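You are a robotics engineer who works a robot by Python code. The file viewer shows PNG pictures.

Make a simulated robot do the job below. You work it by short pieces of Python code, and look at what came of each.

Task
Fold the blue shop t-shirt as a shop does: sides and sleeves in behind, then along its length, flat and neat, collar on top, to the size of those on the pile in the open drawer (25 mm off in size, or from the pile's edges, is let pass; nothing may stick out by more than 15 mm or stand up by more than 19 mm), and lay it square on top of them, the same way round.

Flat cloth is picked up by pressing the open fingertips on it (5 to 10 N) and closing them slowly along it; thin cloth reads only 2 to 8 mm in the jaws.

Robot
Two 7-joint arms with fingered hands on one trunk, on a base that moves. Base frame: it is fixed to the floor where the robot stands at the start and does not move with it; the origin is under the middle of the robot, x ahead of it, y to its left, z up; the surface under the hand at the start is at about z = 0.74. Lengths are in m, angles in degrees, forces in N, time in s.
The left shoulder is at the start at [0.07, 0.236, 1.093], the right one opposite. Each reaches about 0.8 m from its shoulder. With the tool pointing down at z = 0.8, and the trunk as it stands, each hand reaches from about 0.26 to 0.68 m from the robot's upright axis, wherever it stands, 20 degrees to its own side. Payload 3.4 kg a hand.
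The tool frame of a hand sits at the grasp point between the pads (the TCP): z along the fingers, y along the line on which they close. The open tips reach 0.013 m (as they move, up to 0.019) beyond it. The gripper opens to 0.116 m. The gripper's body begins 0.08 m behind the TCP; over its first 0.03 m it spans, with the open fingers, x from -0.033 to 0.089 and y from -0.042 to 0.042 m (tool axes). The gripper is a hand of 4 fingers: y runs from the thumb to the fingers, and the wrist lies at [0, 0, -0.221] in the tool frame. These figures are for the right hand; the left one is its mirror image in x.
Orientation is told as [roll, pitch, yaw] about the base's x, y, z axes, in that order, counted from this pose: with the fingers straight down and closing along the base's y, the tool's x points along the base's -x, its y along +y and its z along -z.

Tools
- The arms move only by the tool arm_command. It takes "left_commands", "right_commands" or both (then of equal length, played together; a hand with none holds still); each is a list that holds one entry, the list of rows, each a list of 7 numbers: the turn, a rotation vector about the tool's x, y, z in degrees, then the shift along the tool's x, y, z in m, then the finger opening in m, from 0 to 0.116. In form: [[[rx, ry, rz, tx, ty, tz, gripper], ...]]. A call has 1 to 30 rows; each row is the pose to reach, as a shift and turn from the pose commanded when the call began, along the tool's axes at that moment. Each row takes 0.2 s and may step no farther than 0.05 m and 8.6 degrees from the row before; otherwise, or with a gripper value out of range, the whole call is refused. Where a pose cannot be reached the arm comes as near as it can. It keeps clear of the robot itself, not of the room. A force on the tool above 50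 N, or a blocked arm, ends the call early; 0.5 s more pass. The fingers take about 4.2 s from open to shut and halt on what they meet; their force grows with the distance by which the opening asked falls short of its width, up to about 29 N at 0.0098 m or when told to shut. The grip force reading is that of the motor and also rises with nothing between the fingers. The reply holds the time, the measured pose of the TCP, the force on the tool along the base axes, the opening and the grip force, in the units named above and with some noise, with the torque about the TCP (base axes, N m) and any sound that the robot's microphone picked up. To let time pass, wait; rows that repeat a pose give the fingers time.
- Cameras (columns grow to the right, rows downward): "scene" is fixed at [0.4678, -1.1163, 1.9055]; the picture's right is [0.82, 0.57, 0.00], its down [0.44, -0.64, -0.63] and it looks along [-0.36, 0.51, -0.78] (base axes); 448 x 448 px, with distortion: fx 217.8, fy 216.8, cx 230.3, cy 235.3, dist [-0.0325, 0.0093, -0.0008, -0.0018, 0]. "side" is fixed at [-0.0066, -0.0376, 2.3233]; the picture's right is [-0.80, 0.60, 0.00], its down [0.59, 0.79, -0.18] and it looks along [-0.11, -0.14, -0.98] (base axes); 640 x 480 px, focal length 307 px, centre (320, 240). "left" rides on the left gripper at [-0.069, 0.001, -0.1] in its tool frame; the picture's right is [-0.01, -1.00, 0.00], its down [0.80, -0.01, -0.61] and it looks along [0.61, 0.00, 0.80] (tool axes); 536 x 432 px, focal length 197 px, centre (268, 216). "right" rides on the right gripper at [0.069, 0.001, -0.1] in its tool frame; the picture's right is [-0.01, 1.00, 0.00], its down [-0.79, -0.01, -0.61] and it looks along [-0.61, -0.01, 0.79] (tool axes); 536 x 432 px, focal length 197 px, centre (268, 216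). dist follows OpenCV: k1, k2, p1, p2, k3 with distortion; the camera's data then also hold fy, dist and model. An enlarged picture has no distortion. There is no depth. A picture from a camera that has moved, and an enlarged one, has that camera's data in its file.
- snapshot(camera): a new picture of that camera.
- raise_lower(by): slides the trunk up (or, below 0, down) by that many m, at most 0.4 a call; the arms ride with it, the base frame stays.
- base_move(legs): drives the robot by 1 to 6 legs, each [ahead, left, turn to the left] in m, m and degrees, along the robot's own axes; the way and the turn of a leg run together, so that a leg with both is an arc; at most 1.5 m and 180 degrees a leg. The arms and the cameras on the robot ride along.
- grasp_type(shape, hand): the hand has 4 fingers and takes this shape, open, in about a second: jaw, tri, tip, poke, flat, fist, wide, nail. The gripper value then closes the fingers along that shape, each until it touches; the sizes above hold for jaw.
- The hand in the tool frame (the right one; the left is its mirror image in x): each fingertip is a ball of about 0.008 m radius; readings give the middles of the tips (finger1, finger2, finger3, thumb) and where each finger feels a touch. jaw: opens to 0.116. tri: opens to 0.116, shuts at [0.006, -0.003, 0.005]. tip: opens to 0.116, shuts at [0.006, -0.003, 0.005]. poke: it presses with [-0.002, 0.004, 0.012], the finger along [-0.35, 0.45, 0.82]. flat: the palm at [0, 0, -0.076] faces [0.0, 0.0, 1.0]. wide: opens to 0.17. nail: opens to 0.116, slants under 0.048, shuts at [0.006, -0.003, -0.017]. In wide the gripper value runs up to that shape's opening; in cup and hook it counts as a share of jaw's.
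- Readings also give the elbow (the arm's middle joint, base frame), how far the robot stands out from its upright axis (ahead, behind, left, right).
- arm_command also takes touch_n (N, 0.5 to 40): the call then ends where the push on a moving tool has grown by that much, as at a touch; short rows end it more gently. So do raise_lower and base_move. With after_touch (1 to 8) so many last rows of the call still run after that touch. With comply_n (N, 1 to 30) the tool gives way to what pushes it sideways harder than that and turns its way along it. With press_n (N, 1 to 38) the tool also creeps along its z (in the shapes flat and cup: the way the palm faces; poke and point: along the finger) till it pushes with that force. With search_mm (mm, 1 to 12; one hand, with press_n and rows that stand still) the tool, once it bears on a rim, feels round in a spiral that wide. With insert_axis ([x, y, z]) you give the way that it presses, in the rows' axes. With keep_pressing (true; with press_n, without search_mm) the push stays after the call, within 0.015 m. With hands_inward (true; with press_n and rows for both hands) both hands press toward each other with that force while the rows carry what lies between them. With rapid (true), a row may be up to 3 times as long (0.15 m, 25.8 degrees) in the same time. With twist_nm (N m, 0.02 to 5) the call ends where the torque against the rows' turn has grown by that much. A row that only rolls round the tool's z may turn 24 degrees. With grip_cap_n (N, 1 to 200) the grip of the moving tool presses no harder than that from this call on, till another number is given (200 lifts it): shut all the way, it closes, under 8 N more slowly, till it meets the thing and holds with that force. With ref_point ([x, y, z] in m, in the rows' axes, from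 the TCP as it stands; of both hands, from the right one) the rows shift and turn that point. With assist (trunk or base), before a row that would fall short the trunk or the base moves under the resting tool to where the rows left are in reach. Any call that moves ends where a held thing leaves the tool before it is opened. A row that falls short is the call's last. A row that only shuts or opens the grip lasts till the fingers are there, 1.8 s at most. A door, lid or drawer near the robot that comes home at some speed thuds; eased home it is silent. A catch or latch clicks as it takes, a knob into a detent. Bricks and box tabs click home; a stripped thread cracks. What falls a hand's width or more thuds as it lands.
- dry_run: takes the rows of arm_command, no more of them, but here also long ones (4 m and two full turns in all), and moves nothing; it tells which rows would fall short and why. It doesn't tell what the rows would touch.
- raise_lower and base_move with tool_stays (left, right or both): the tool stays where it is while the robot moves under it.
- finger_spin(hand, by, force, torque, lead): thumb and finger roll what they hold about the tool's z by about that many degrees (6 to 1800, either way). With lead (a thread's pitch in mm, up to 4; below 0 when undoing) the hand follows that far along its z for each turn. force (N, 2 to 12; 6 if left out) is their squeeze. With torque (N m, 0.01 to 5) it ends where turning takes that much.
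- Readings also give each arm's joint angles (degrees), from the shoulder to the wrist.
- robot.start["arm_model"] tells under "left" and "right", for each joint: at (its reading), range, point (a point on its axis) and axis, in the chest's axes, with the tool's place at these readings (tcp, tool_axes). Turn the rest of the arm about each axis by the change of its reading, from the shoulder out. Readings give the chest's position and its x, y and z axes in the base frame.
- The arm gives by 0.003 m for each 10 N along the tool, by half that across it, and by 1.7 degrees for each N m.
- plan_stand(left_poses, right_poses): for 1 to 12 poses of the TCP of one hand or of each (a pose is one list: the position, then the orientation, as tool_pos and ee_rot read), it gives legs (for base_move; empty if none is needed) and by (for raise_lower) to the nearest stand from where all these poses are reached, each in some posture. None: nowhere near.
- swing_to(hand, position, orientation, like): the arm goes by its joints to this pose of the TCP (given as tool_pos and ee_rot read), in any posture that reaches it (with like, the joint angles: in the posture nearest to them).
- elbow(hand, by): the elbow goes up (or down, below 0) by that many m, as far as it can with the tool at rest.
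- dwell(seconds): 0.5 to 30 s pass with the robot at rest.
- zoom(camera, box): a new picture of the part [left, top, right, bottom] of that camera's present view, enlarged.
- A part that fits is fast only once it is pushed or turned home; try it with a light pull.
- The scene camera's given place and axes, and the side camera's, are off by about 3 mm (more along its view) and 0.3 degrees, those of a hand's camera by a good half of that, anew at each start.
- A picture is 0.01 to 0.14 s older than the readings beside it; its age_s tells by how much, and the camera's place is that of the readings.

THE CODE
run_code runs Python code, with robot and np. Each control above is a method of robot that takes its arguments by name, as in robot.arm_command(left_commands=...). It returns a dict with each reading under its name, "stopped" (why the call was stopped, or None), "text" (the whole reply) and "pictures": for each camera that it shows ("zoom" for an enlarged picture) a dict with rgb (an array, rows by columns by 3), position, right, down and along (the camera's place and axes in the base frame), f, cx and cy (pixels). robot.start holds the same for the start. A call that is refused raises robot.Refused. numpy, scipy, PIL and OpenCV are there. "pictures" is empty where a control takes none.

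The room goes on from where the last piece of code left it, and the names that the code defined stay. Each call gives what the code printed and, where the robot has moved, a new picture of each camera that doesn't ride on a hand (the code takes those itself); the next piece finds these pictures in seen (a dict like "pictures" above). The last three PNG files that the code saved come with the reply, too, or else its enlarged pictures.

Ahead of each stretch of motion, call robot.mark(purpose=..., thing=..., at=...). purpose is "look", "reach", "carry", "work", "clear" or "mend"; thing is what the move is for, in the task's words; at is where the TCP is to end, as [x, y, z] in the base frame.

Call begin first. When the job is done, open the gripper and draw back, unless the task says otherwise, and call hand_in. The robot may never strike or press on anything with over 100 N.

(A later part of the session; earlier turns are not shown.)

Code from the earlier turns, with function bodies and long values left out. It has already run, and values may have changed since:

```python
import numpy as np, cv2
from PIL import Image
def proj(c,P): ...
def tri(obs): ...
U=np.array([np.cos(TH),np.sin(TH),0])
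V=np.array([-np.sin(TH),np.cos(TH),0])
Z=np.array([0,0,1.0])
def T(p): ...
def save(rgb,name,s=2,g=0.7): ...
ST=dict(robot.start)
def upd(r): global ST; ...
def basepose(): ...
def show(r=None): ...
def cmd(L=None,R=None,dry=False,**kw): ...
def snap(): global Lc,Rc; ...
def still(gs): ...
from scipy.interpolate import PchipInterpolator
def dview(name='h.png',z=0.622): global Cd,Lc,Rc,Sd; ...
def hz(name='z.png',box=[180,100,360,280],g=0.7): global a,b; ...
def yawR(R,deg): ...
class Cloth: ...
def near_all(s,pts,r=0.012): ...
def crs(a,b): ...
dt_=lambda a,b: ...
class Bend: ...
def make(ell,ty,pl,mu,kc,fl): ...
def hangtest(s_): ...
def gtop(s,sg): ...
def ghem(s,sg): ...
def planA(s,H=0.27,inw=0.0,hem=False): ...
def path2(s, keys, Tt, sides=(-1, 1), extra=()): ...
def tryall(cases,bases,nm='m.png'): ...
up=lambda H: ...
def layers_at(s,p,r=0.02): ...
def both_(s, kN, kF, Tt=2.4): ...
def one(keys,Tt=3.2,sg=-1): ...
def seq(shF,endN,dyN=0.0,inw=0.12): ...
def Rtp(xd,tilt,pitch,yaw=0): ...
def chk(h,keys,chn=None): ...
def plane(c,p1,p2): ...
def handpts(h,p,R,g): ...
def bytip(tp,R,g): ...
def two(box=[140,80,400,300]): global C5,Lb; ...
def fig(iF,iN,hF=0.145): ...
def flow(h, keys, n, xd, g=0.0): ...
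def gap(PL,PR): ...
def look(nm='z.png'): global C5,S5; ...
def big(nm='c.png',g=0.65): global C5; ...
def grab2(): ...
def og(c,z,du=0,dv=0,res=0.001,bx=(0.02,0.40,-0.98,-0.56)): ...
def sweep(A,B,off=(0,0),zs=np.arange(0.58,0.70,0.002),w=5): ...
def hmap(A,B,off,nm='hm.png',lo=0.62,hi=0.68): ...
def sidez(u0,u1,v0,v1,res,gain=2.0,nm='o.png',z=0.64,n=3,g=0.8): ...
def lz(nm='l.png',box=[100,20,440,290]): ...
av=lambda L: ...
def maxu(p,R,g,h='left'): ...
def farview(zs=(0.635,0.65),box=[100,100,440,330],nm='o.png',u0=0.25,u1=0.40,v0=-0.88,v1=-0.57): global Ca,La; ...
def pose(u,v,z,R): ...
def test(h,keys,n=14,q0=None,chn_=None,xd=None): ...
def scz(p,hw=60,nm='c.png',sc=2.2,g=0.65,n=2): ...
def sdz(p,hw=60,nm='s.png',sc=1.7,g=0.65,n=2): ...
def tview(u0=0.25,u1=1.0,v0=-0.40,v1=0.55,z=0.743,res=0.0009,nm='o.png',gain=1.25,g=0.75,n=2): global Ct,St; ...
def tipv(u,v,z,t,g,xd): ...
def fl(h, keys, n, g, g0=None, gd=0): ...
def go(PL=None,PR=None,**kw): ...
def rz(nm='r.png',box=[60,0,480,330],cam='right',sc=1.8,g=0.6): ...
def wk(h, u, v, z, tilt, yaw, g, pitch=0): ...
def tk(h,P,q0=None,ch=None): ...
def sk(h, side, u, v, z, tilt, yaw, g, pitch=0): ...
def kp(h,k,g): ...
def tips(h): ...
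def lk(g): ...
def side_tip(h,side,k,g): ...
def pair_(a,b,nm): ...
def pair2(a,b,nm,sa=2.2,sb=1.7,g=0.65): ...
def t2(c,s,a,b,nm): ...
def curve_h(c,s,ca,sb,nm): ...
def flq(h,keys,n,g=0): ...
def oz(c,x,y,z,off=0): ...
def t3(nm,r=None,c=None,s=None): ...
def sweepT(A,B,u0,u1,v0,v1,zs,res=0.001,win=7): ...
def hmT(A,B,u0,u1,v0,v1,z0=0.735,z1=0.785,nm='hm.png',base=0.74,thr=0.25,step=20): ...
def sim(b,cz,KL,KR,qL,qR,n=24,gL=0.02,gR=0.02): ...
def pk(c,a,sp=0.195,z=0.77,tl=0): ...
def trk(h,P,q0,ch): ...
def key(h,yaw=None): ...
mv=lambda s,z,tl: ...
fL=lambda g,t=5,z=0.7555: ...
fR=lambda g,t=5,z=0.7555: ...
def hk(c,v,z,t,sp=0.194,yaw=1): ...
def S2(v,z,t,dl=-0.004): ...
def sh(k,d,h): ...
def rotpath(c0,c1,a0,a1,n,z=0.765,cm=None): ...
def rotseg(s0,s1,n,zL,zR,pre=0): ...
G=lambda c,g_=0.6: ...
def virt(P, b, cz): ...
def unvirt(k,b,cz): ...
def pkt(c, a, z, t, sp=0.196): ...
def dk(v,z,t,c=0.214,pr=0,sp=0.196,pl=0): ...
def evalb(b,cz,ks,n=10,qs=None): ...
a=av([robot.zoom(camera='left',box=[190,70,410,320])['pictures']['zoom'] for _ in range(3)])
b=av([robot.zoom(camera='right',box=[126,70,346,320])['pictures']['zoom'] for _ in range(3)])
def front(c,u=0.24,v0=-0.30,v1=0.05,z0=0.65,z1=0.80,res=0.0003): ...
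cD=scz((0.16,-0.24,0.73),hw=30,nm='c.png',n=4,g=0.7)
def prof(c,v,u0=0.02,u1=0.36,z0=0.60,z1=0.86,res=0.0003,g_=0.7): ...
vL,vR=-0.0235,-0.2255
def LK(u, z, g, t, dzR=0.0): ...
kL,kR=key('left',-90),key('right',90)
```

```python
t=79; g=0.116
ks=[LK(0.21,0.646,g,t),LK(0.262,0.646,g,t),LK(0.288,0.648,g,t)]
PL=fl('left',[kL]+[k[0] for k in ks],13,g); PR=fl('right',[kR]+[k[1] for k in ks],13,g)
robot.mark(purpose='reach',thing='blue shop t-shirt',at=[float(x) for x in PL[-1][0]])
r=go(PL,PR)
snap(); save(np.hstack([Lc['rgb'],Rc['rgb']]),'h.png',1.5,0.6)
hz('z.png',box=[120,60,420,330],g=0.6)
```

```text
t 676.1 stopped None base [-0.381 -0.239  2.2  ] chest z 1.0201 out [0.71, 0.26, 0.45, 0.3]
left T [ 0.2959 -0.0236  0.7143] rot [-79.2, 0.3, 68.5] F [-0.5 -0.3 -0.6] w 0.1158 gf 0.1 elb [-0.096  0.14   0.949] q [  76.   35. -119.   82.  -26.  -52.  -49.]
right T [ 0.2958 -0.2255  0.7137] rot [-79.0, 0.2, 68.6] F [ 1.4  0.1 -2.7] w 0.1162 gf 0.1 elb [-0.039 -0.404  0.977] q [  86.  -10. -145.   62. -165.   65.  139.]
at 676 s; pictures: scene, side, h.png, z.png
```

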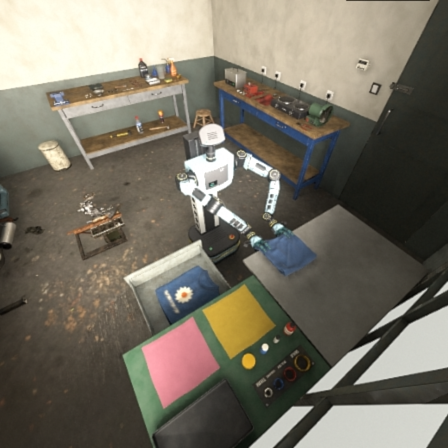

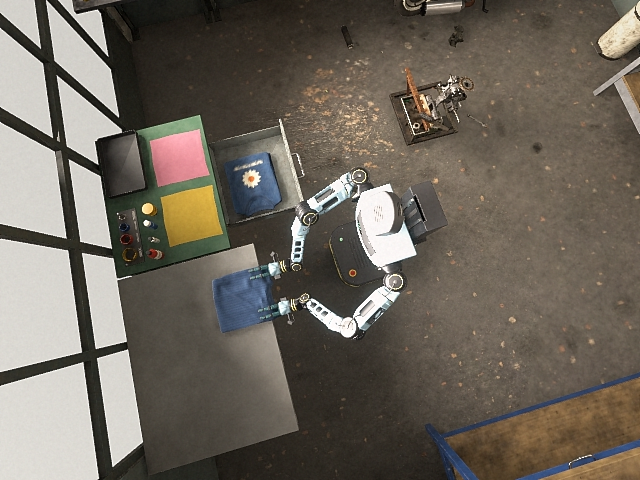

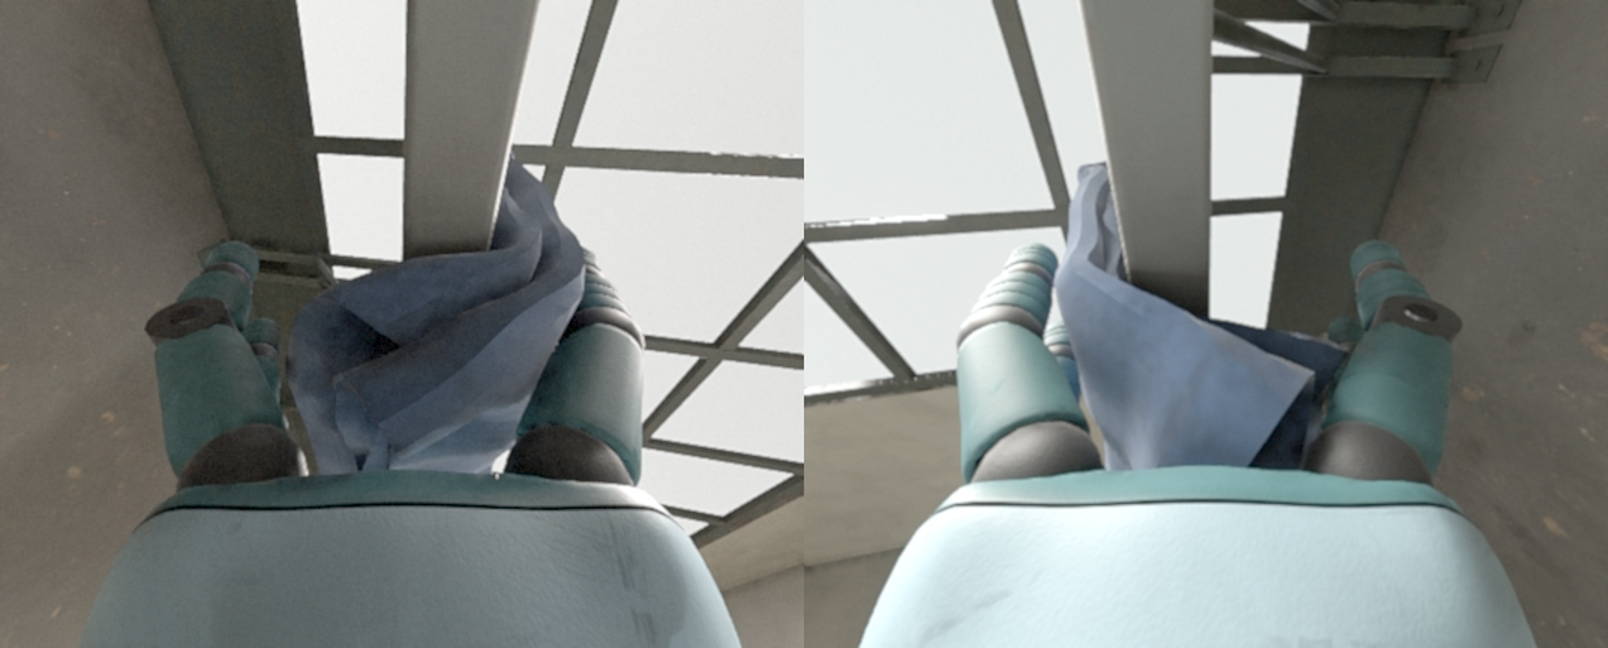

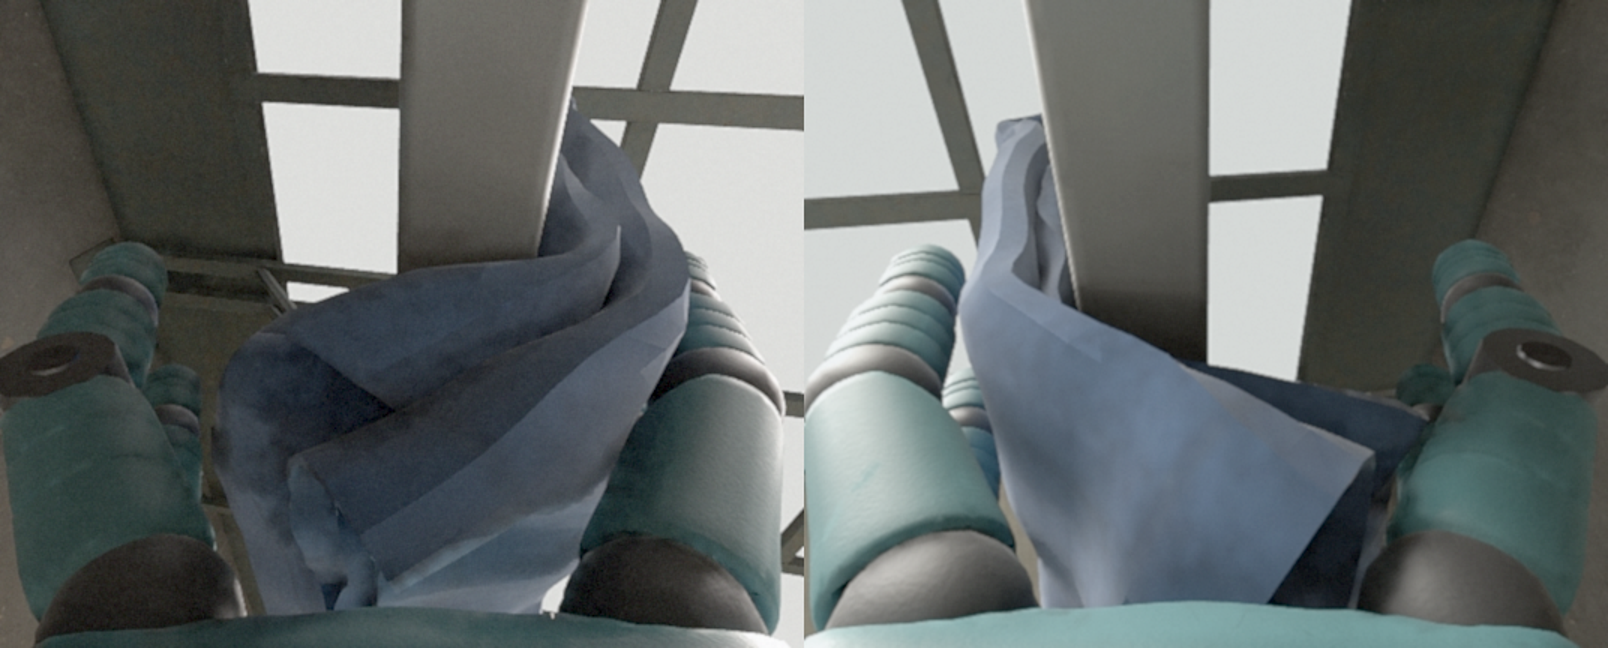

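```python
pts=np.array([(0.288,0.648,0.116),(0.283,0.668,0.096),(0.269,0.686,0.078),(0.252,0.703,0.060)])
f_=PchipInterpolator(-pts[:,2],pts[:,:2])
gs=np.linspace(0.116,0.060,12)[1:]
PL=[];PR=[]
for g in gs:
    u,z=f_(-g); l,r_=LK(u,z,g,79); PL.append(kp('left',l,g)); PR.append(kp('right',r_,g))
robot.mark(purpose='reach',thing='blue shop t-shirt',at=[float(x) for x in PL[-1][0]])
r=go(PL,PR)
snap(); save(np.hstack([Lc['rgb'],Rc['rgb']]),'h.png',1.5,0.6)
hz('z.png',box=[140,100,400,330],g=0.55)
sD=sdz((0.26,-0.125,0.74),hw=42,nm='s.png',n=3,sc=2.0,g=0.6)
```

```text
t 679.0 stopped None base [-0.381 -0.239  2.2  ] chest z 1.0198 out [0.66, 0.26, 0.48, 0.29]
left T [ 0.2544 -0.0238  0.7408] rot [-79.0, -0.3, 68.5] F [ 0.1 -0.3 -1.1] w 0.0601 gf 0.1 elb [-0.113  0.168  0.969] q [  80.   42. -121.   97.  -24.  -59.  -55.]
right T [ 0.2546 -0.2256  0.7415] rot [-79.1, 0.2, 68.6] F [ 2.  -0.3 -2. ] w 0.0587 gf 0.1 elb [-0.033 -0.413  1.016] q [  94.   -8. -144.   80. -163.   74.  140.]
at 680 s; pictures: scene, side, h.png, z.png, s.png
```

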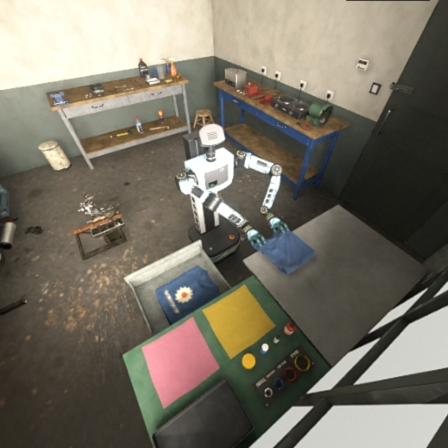

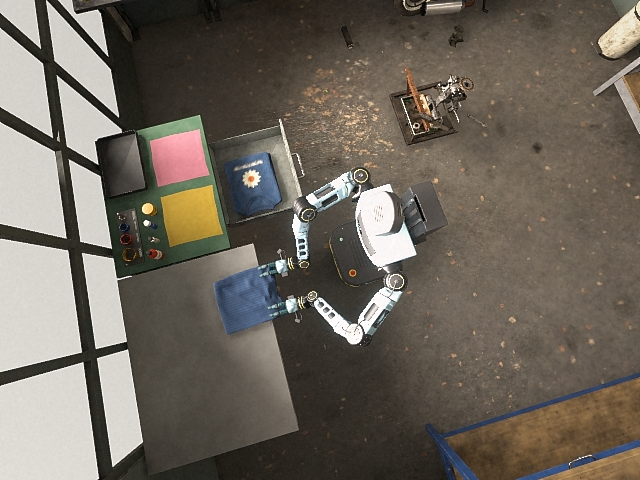

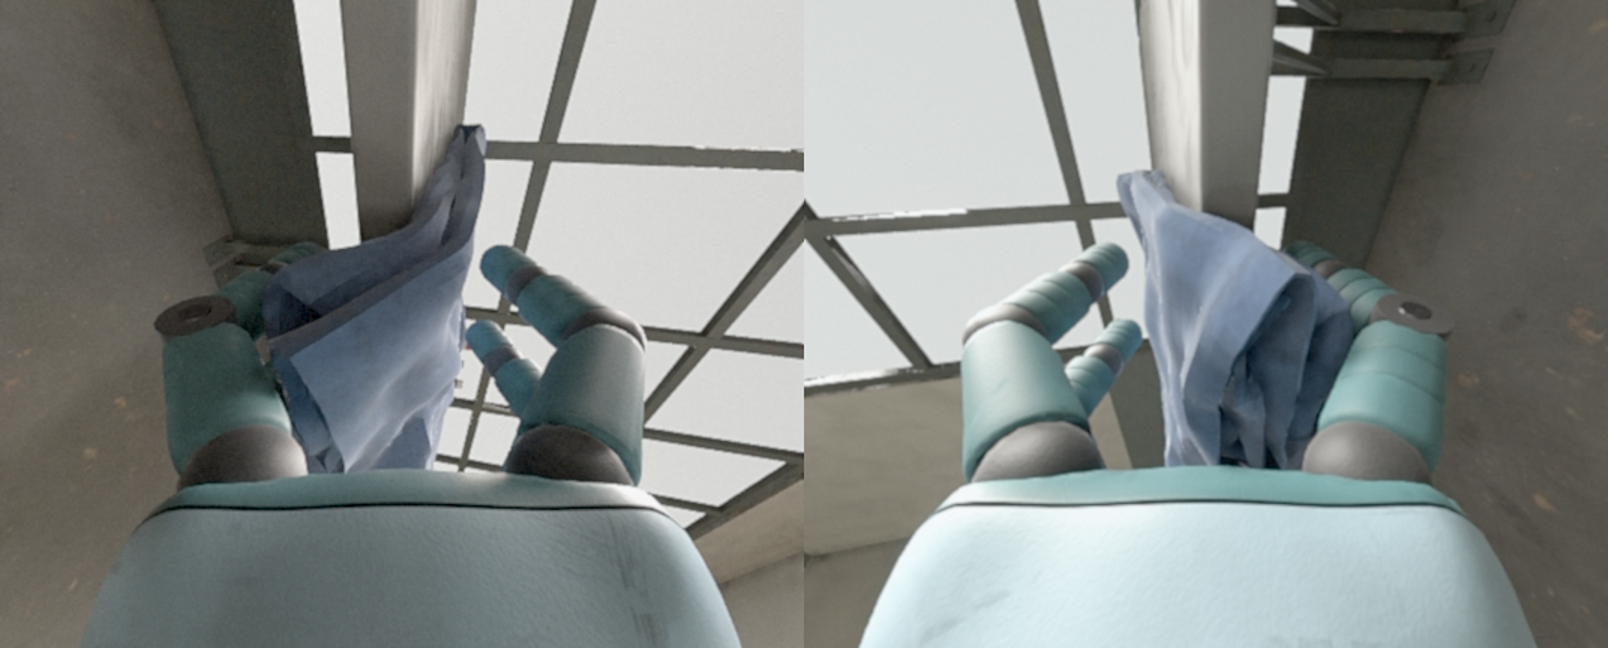

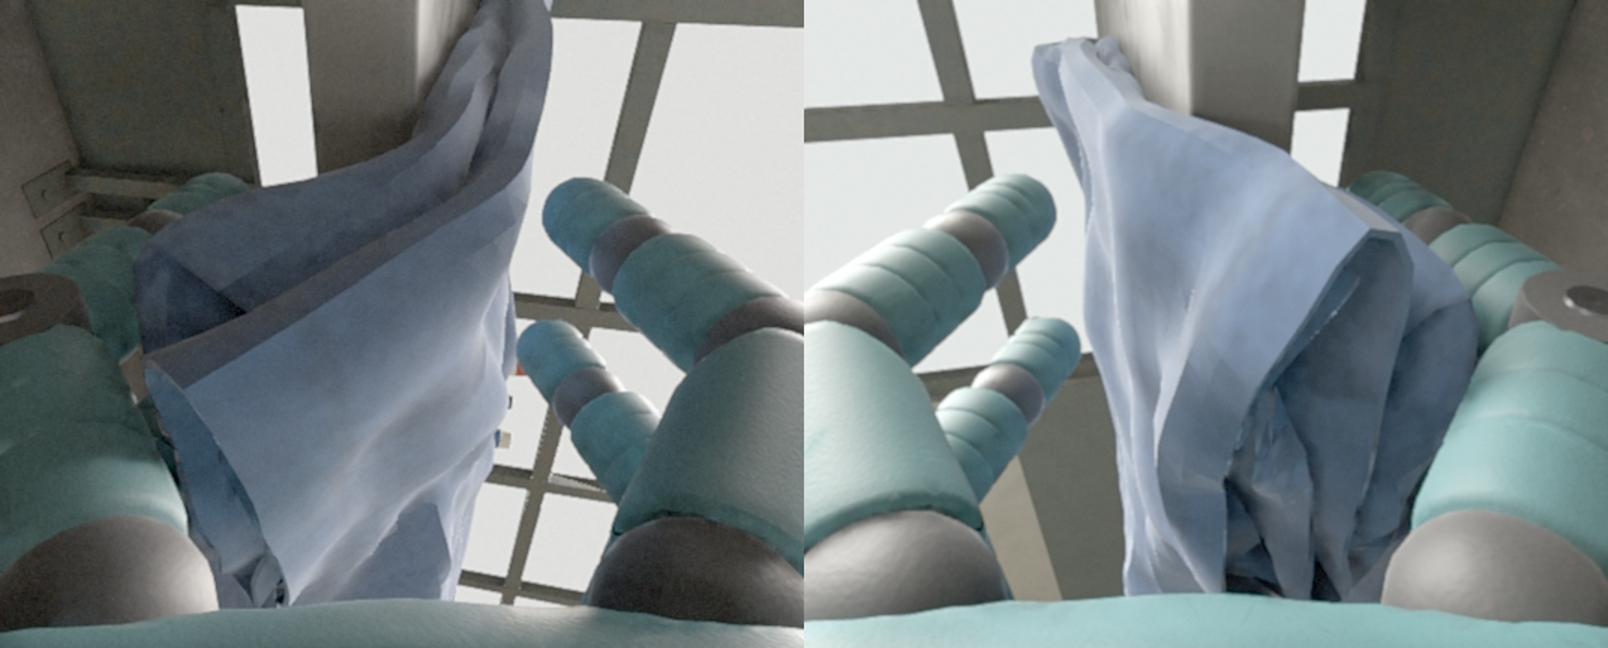

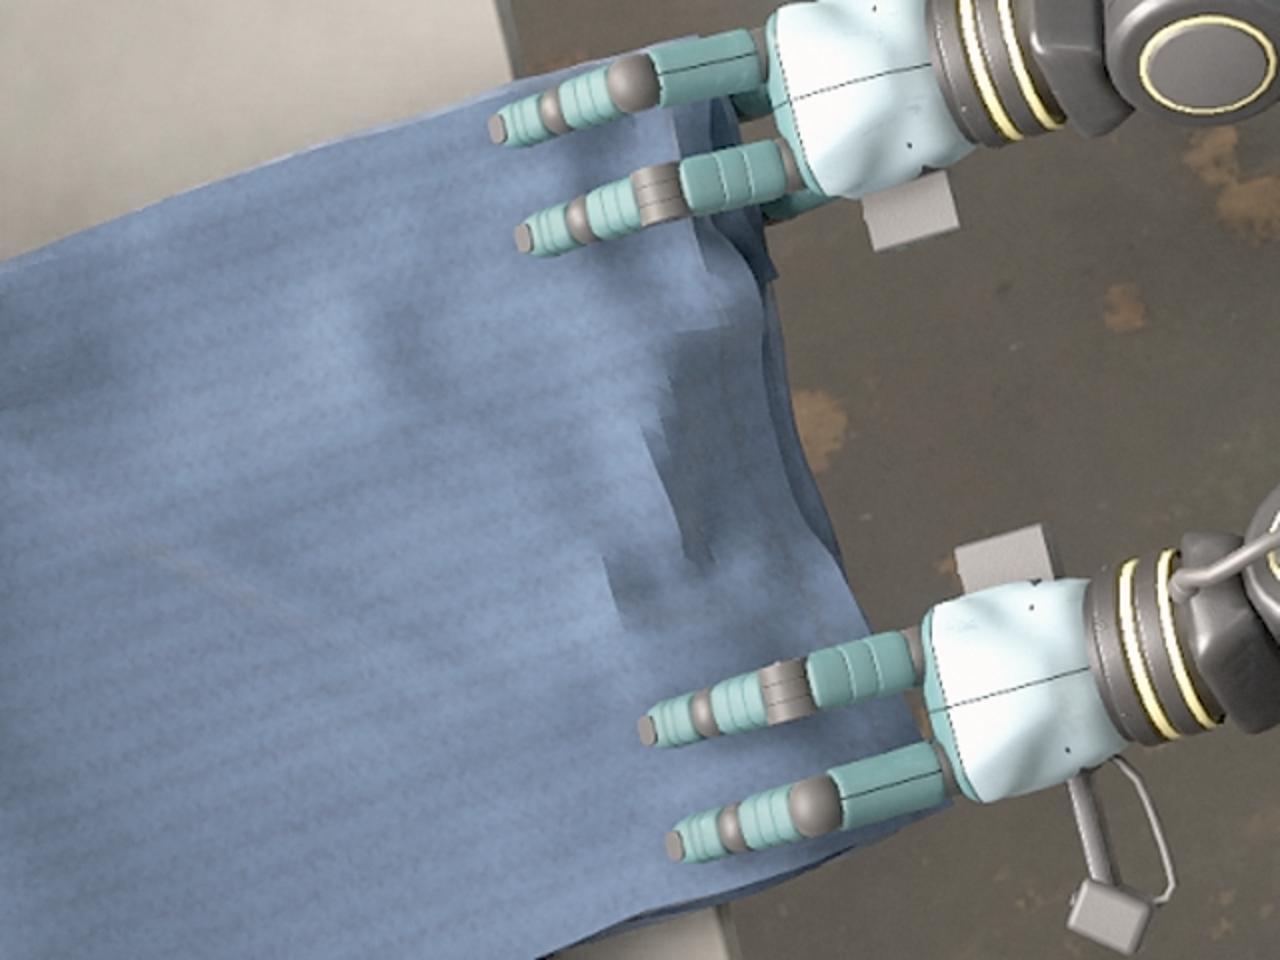

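```python
tview(0.15,0.58,-0.32,0.08,z=0.75,res=0.0006)
a=av([robot.zoom(camera='left',box=[130,130,330,330])['pictures']['zoom'] for _ in range(4)]); b=av([robot.zoom(camera='right',box=[200,130,400,330])['pictures']['zoom'] for _ in range(4)])
Image.fromarray(np.hstack([prof(a,0.012,u0=0.16,u1=0.32,z0=0.67,z1=0.80,res=0.0002,g_=0.5),prof(b,-0.262,u0=0.16,u1=0.32,z0=0.67,z1=0.80,res=0.0002,g_=0.55)])).save('p.png')
cD=scz((0.25,-0.15,0.73),hw=32,nm='c.png',n=4,g=0.6)
```

```text
at 680 s; pictures: o.png, p.png, c.png
```

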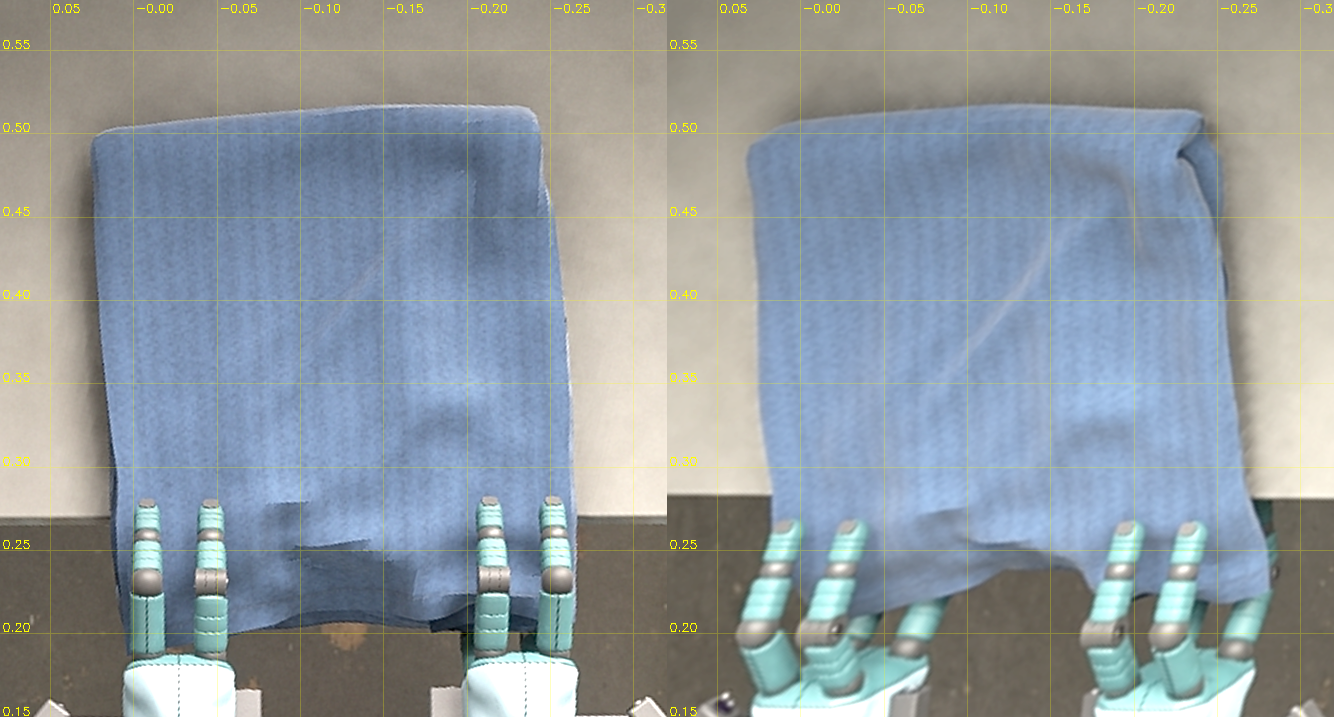

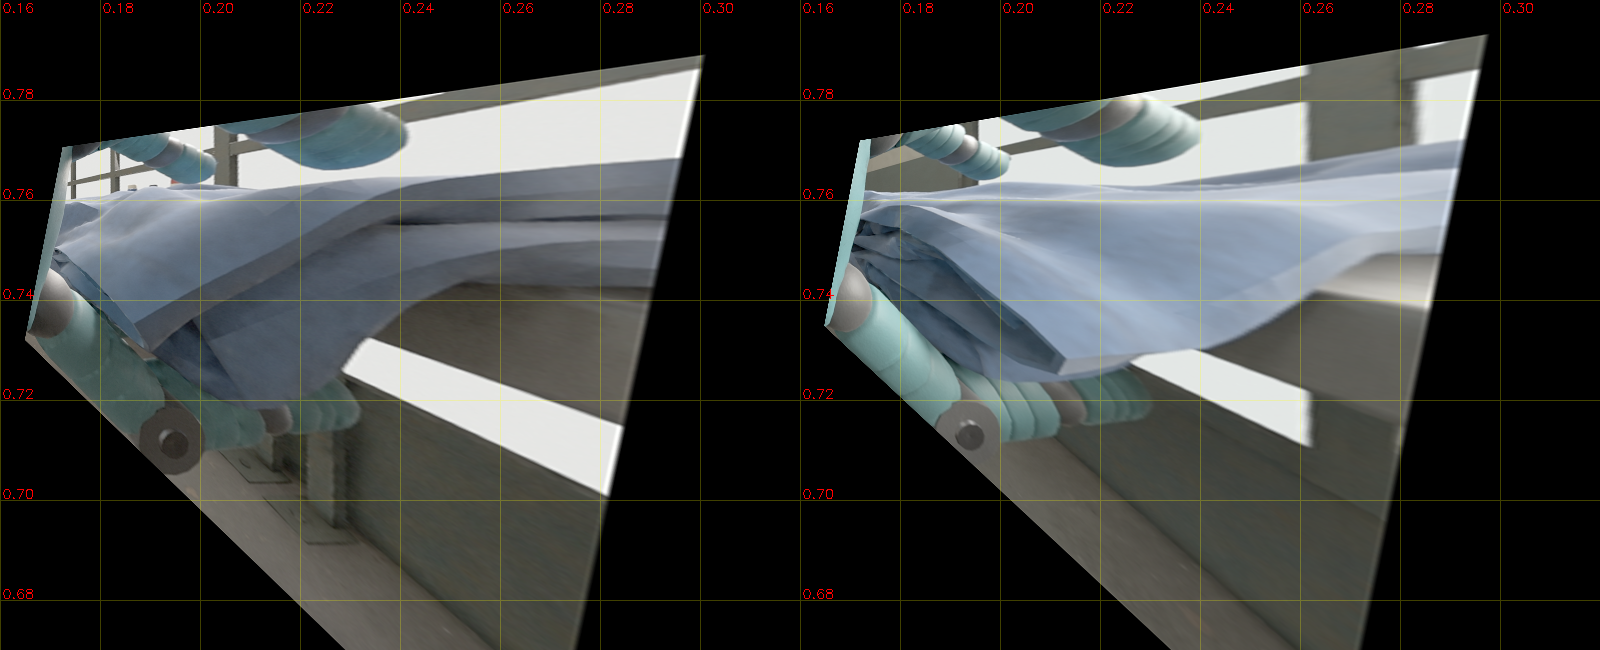

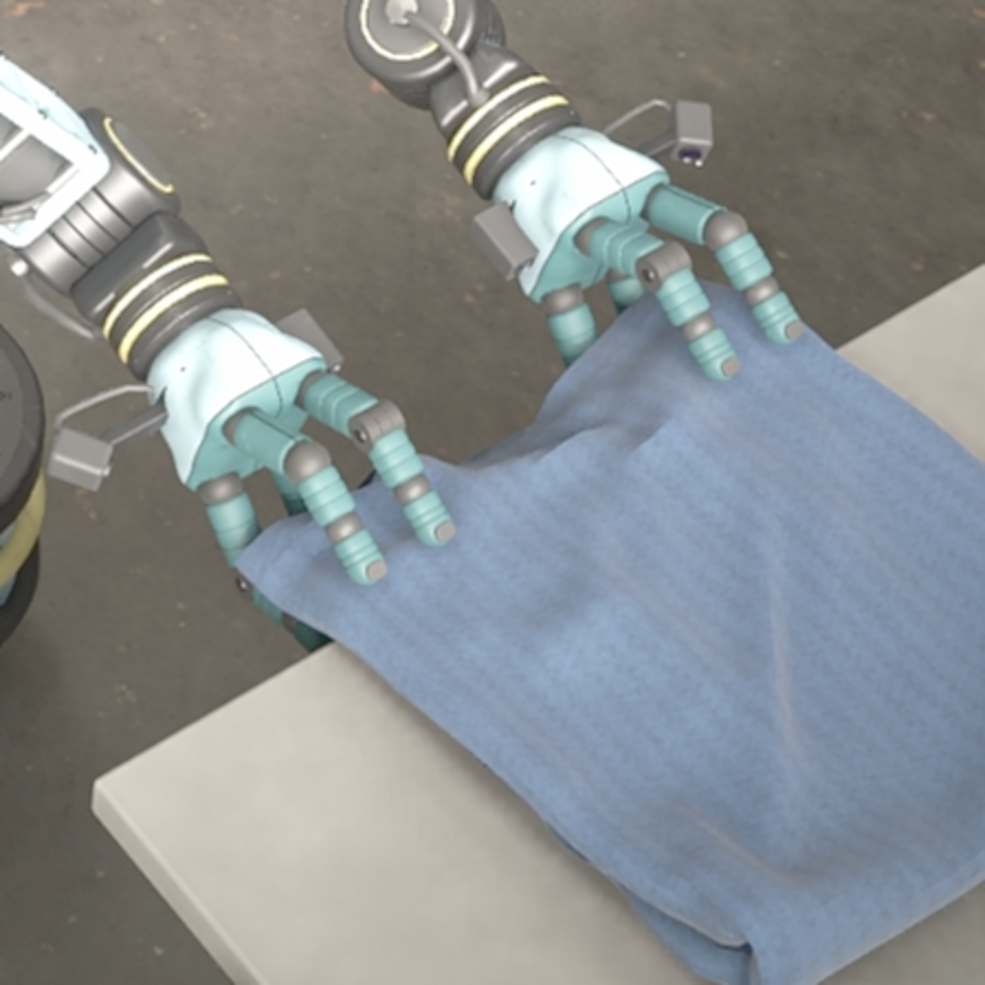

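```python
pts=np.array([(0.252,0.703,0.060),(0.242,0.720,0.042),(0.237,0.737,0.023)])
f_=PchipInterpolator(-pts[:,2],pts[:,:2])
gs=np.linspace(0.060,0.023,9)[1:]
PL=[];PR=[]
for i,g in enumerate(gs):
    u,z=f_(-g); s=(i+1)/len(gs); l,_=LK(u-0.002*s,z,g,79-3*s); _,r_=LK(u+0.003*s,z,g,79-3*s); PL.append(kp('left',l,g)); PR.append(kp('right',r_,g))
r=go(PL,PR)
snap(); hz('z.png',box=[140,100,400,330],g=0.55)
tview(0.15,0.58,-0.32,0.08,z=0.75,res=0.0006)
```

```text
t 681.8 stopped None base [-0.381 -0.239  2.2  ] chest z 1.0202 out [0.64, 0.26, 0.49, 0.3]
left T [ 0.2347 -0.0239  0.7574] rot [-75.8, 0.1, 68.9] F [-0.  -0.2 -1. ] w 0.0168 gf 2.2 elb [-0.122  0.182  0.987] q [  85.   46. -123.  106.  -18.  -60.  -59.]
right T [ 0.2393 -0.2254  0.7571] rot [-76.0, -0.2, 69.1] F [ 1.7  0.1 -2.3] w 0.0178 gf 2.5 elb [-0.031 -0.424  1.039] q [  99.   -5. -141.   87. -160.   74.  139.]
at 682 s; pictures: scene, side, z.png, o.png
```

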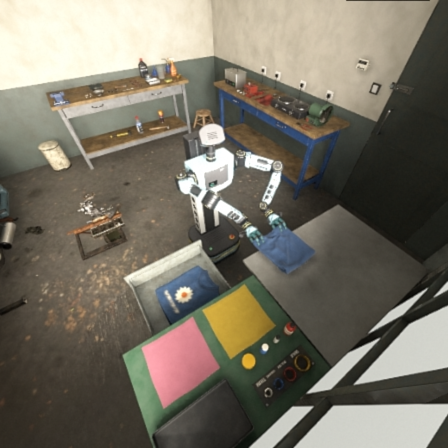

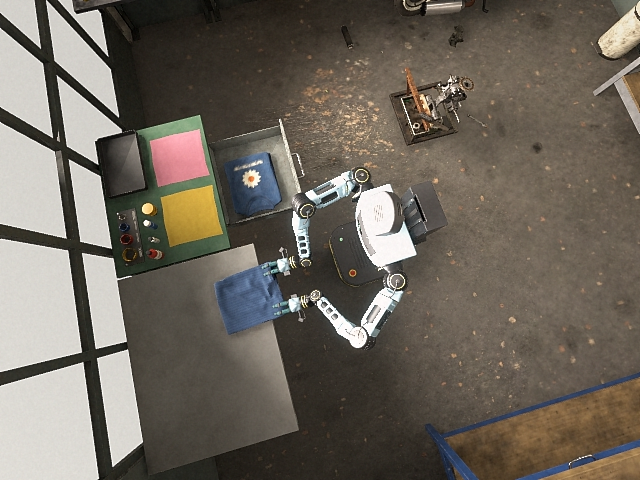

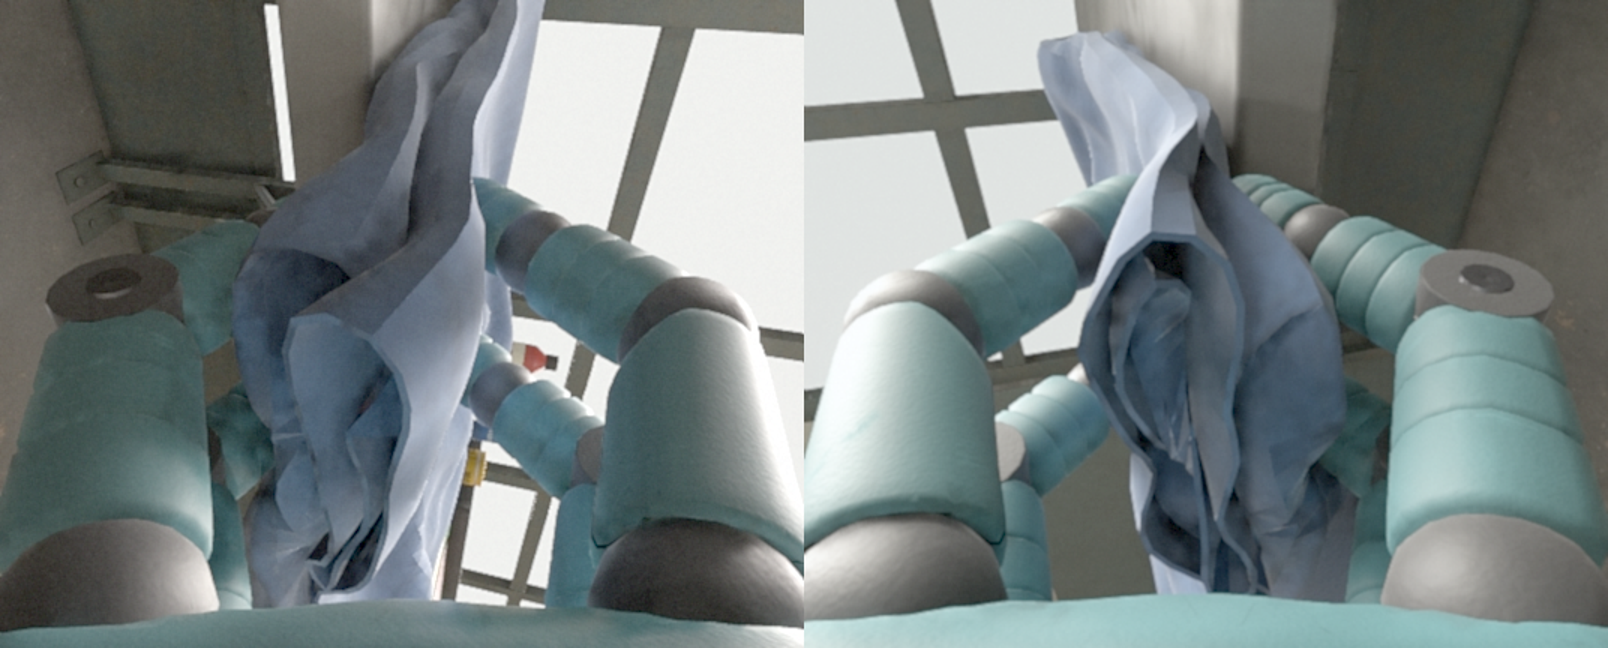

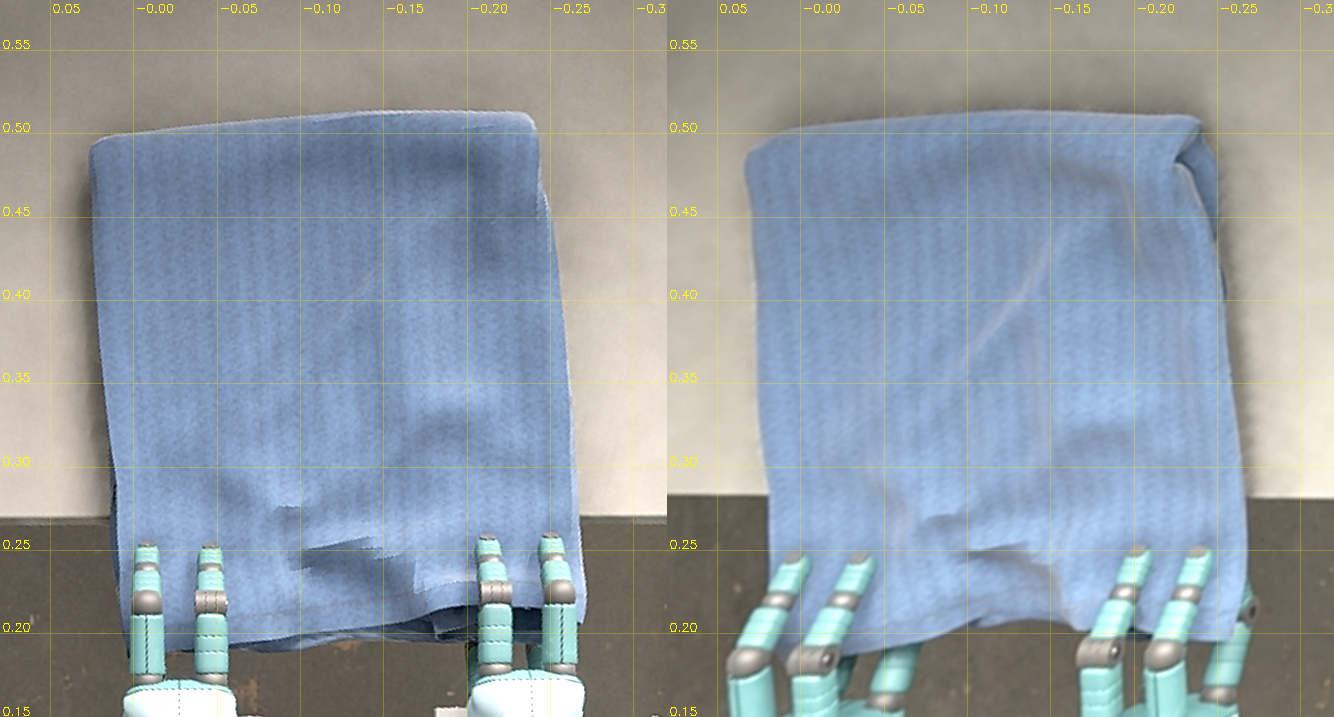

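```python
robot.mark(purpose='reach',thing='blue shop t-shirt',at=[float(x) for x in ST['left_tool_pos']])
r=upd(robot.arm_command(left_commands=still([0.0]),right_commands=still([0.0]),grip_cap_n=20)); show()
kL,kR=key('left',-90),key('right',90)
SP=float(np.hypot(kL[0]-kR[0],kL[1]-kR[1])); cv_=(kL[1]+kR[1])/2; print(SP,cv_)
def pq(c,a,z,t,pr=0,dz=0.0):
    l,r_=pk(c,a,sp=SP,z=z,tl=t); return l,(r_[0],r_[1],r_[2]+dz,r_[3],pr,r_[5])
k2=[(kL,kR),pq((0.243,cv_),-90,0.85,-58),pq((0.235,cv_),-90,0.965,-42),pq((0.205,cv_),-90,1.04,-28)]
b=tuple(basepose()); cz=ST['chest position'][2]
q2=sim(b,cz,[k[0] for k in k2],[k[1] for k in k2],ST['left_joint angles'],ST['right_joint angles'])
k3=[k2[-1],pq((0.13,-0.20),-58,1.045,-8),pq((0.07,-0.31),-20,1.04,15),pq((0.043,-0.40),2,1.03,32,pr=5)]
q3=sim(b,cz,[k[0] for k in k3],[k[1] for k in k3],*q2)
PL=fl('left',[k[0] for k in k2+k3[1:]],30,0); PR=fl('right',[k[1] for k in k2+k3[1:]],30,0)
print(cmd(PL,PR,dry=True)['text'].split('left fingertips')[0][:400])
snap(); hz('z.png',box=[140,100,400,330],g=0.55)
```

```text
t 682.9 stopped None base [-0.381 -0.239  2.2  ] chest z 1.0202 out [0.64, 0.26, 0.49, 0.3]
left T [ 0.2348 -0.0239  0.7573] rot [-75.8, 0.1, 68.9] F [-0.1 -0.1 -0.8] w 0.0132 gf 20.0 elb [-0.122  0.182  0.987] q [  85.   46. -123.  106.  -18.  -60.  -59.]
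right T [ 0.2394 -0.2254  0.7571] rot [-76.0, -0.2, 69.1] F [ 1.5 -0.1 -2.3] w 0.0125 gf 20.0 elb [-0.031 -0.424  1.039] q [  99.   -5. -141.   87. -160.   74.  139.]
0.20154297308514627 -0.12467605670797789
 base (np.float64(-0.3811696376175572), np.float64(-0.23941444684584115), np.float64(2.1999999999999993)) 1.0202 gap 0.092
left err 0.0 0.0 q [128.0, 37.0, -107.0, 81.0, 101.0, -80.0, -140.0] margin 25 2 elbow [-0.14, 0.15, 1.16] zmin 0.99
right err 0.0 0.0 q [126.0, 6.0, -105.0, 63.0, -77.0, 82.0, 57.0] margin 5 4 elbow [-0.08, -0.46, 1.18] zmin 1.05
 base (np.float64(-0.3811696376175572), np.float64(-0.23941444684584115), np.float64(2.1999999999999993)) 1.0202 gap 0.082
left err 0.0 0.0 q [141.0, 6.0, -103.0, 94.0, 148.0, -52.0, -14.0] margin 16 4 elbow [-0.15, 0.01, 1.23] zmin 1.16
right err 0.0 0.0 q [137.0, 8.0, -128.0, 69.0, -64.0, 105.0, -49.0] margin 0 5 elbow [-0.11, -0.48, 1.21] zmin 1.15
every row is in reach
at 683 s; pictures: scene, side, z.png
```

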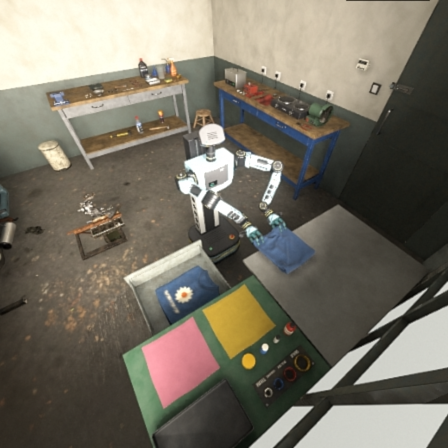

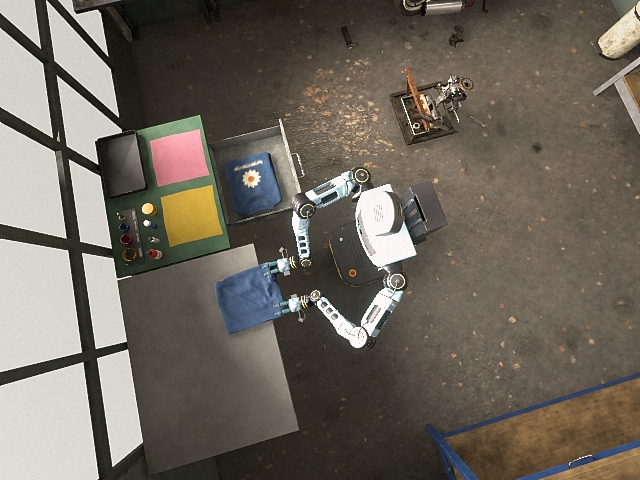

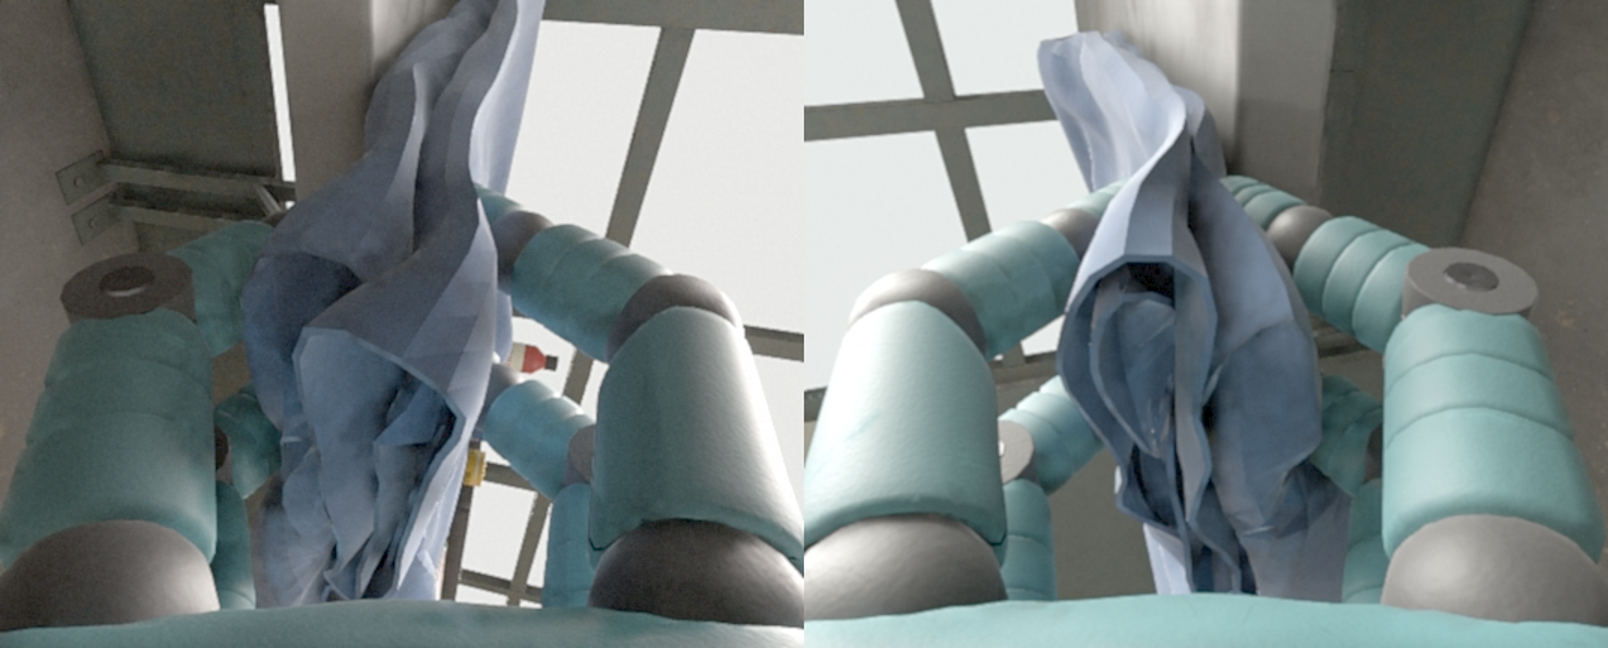

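```python
PL=fl('left',[k[0] for k in k2],20,0); PR=fl('right',[k[1] for k in k2],20,0)
robot.mark(purpose='carry',thing='blue shop t-shirt',at=[float(x) for x in PL[-1][0]])
r=go(PL,PR)
snap(); save(np.hstack([Lc['rgb'],Rc['rgb']]),'h.png',1.5,0.6)
cD=scz((0.23,-0.13,0.92),hw=50,nm='c.png',n=3,g=0.6)
sD=sdz((0.23,-0.125,0.95),hw=56,nm='s.png',n=3,sc=1.7,g=0.6)
```

```text
t 687.9 stopped None base [-0.381 -0.239  2.2  ] chest z 1.0194 out [0.63, 0.26, 0.46, 0.31]
left T [ 0.2044 -0.0244  1.0403] rot [-28.0, 0.0, 68.8] F [-0.2 -0.4 -0.7] w 0.0116 gf 20.1 elb [-0.143  0.148  1.163] q [ 130.   38. -108.   83.  102.  -80. -139.]
right T [ 0.2056 -0.2256  1.0403] rot [-28.0, 0.1, 68.4] F [ 1.1 -0.3 -1. ] w 0.0122 gf 20.0 elb [-0.077 -0.469  1.179] q [ 127.    6. -104.   64.  -77.   83.   59.]
at 689 s; pictures: scene, side, h.png, c.png, s.png
```

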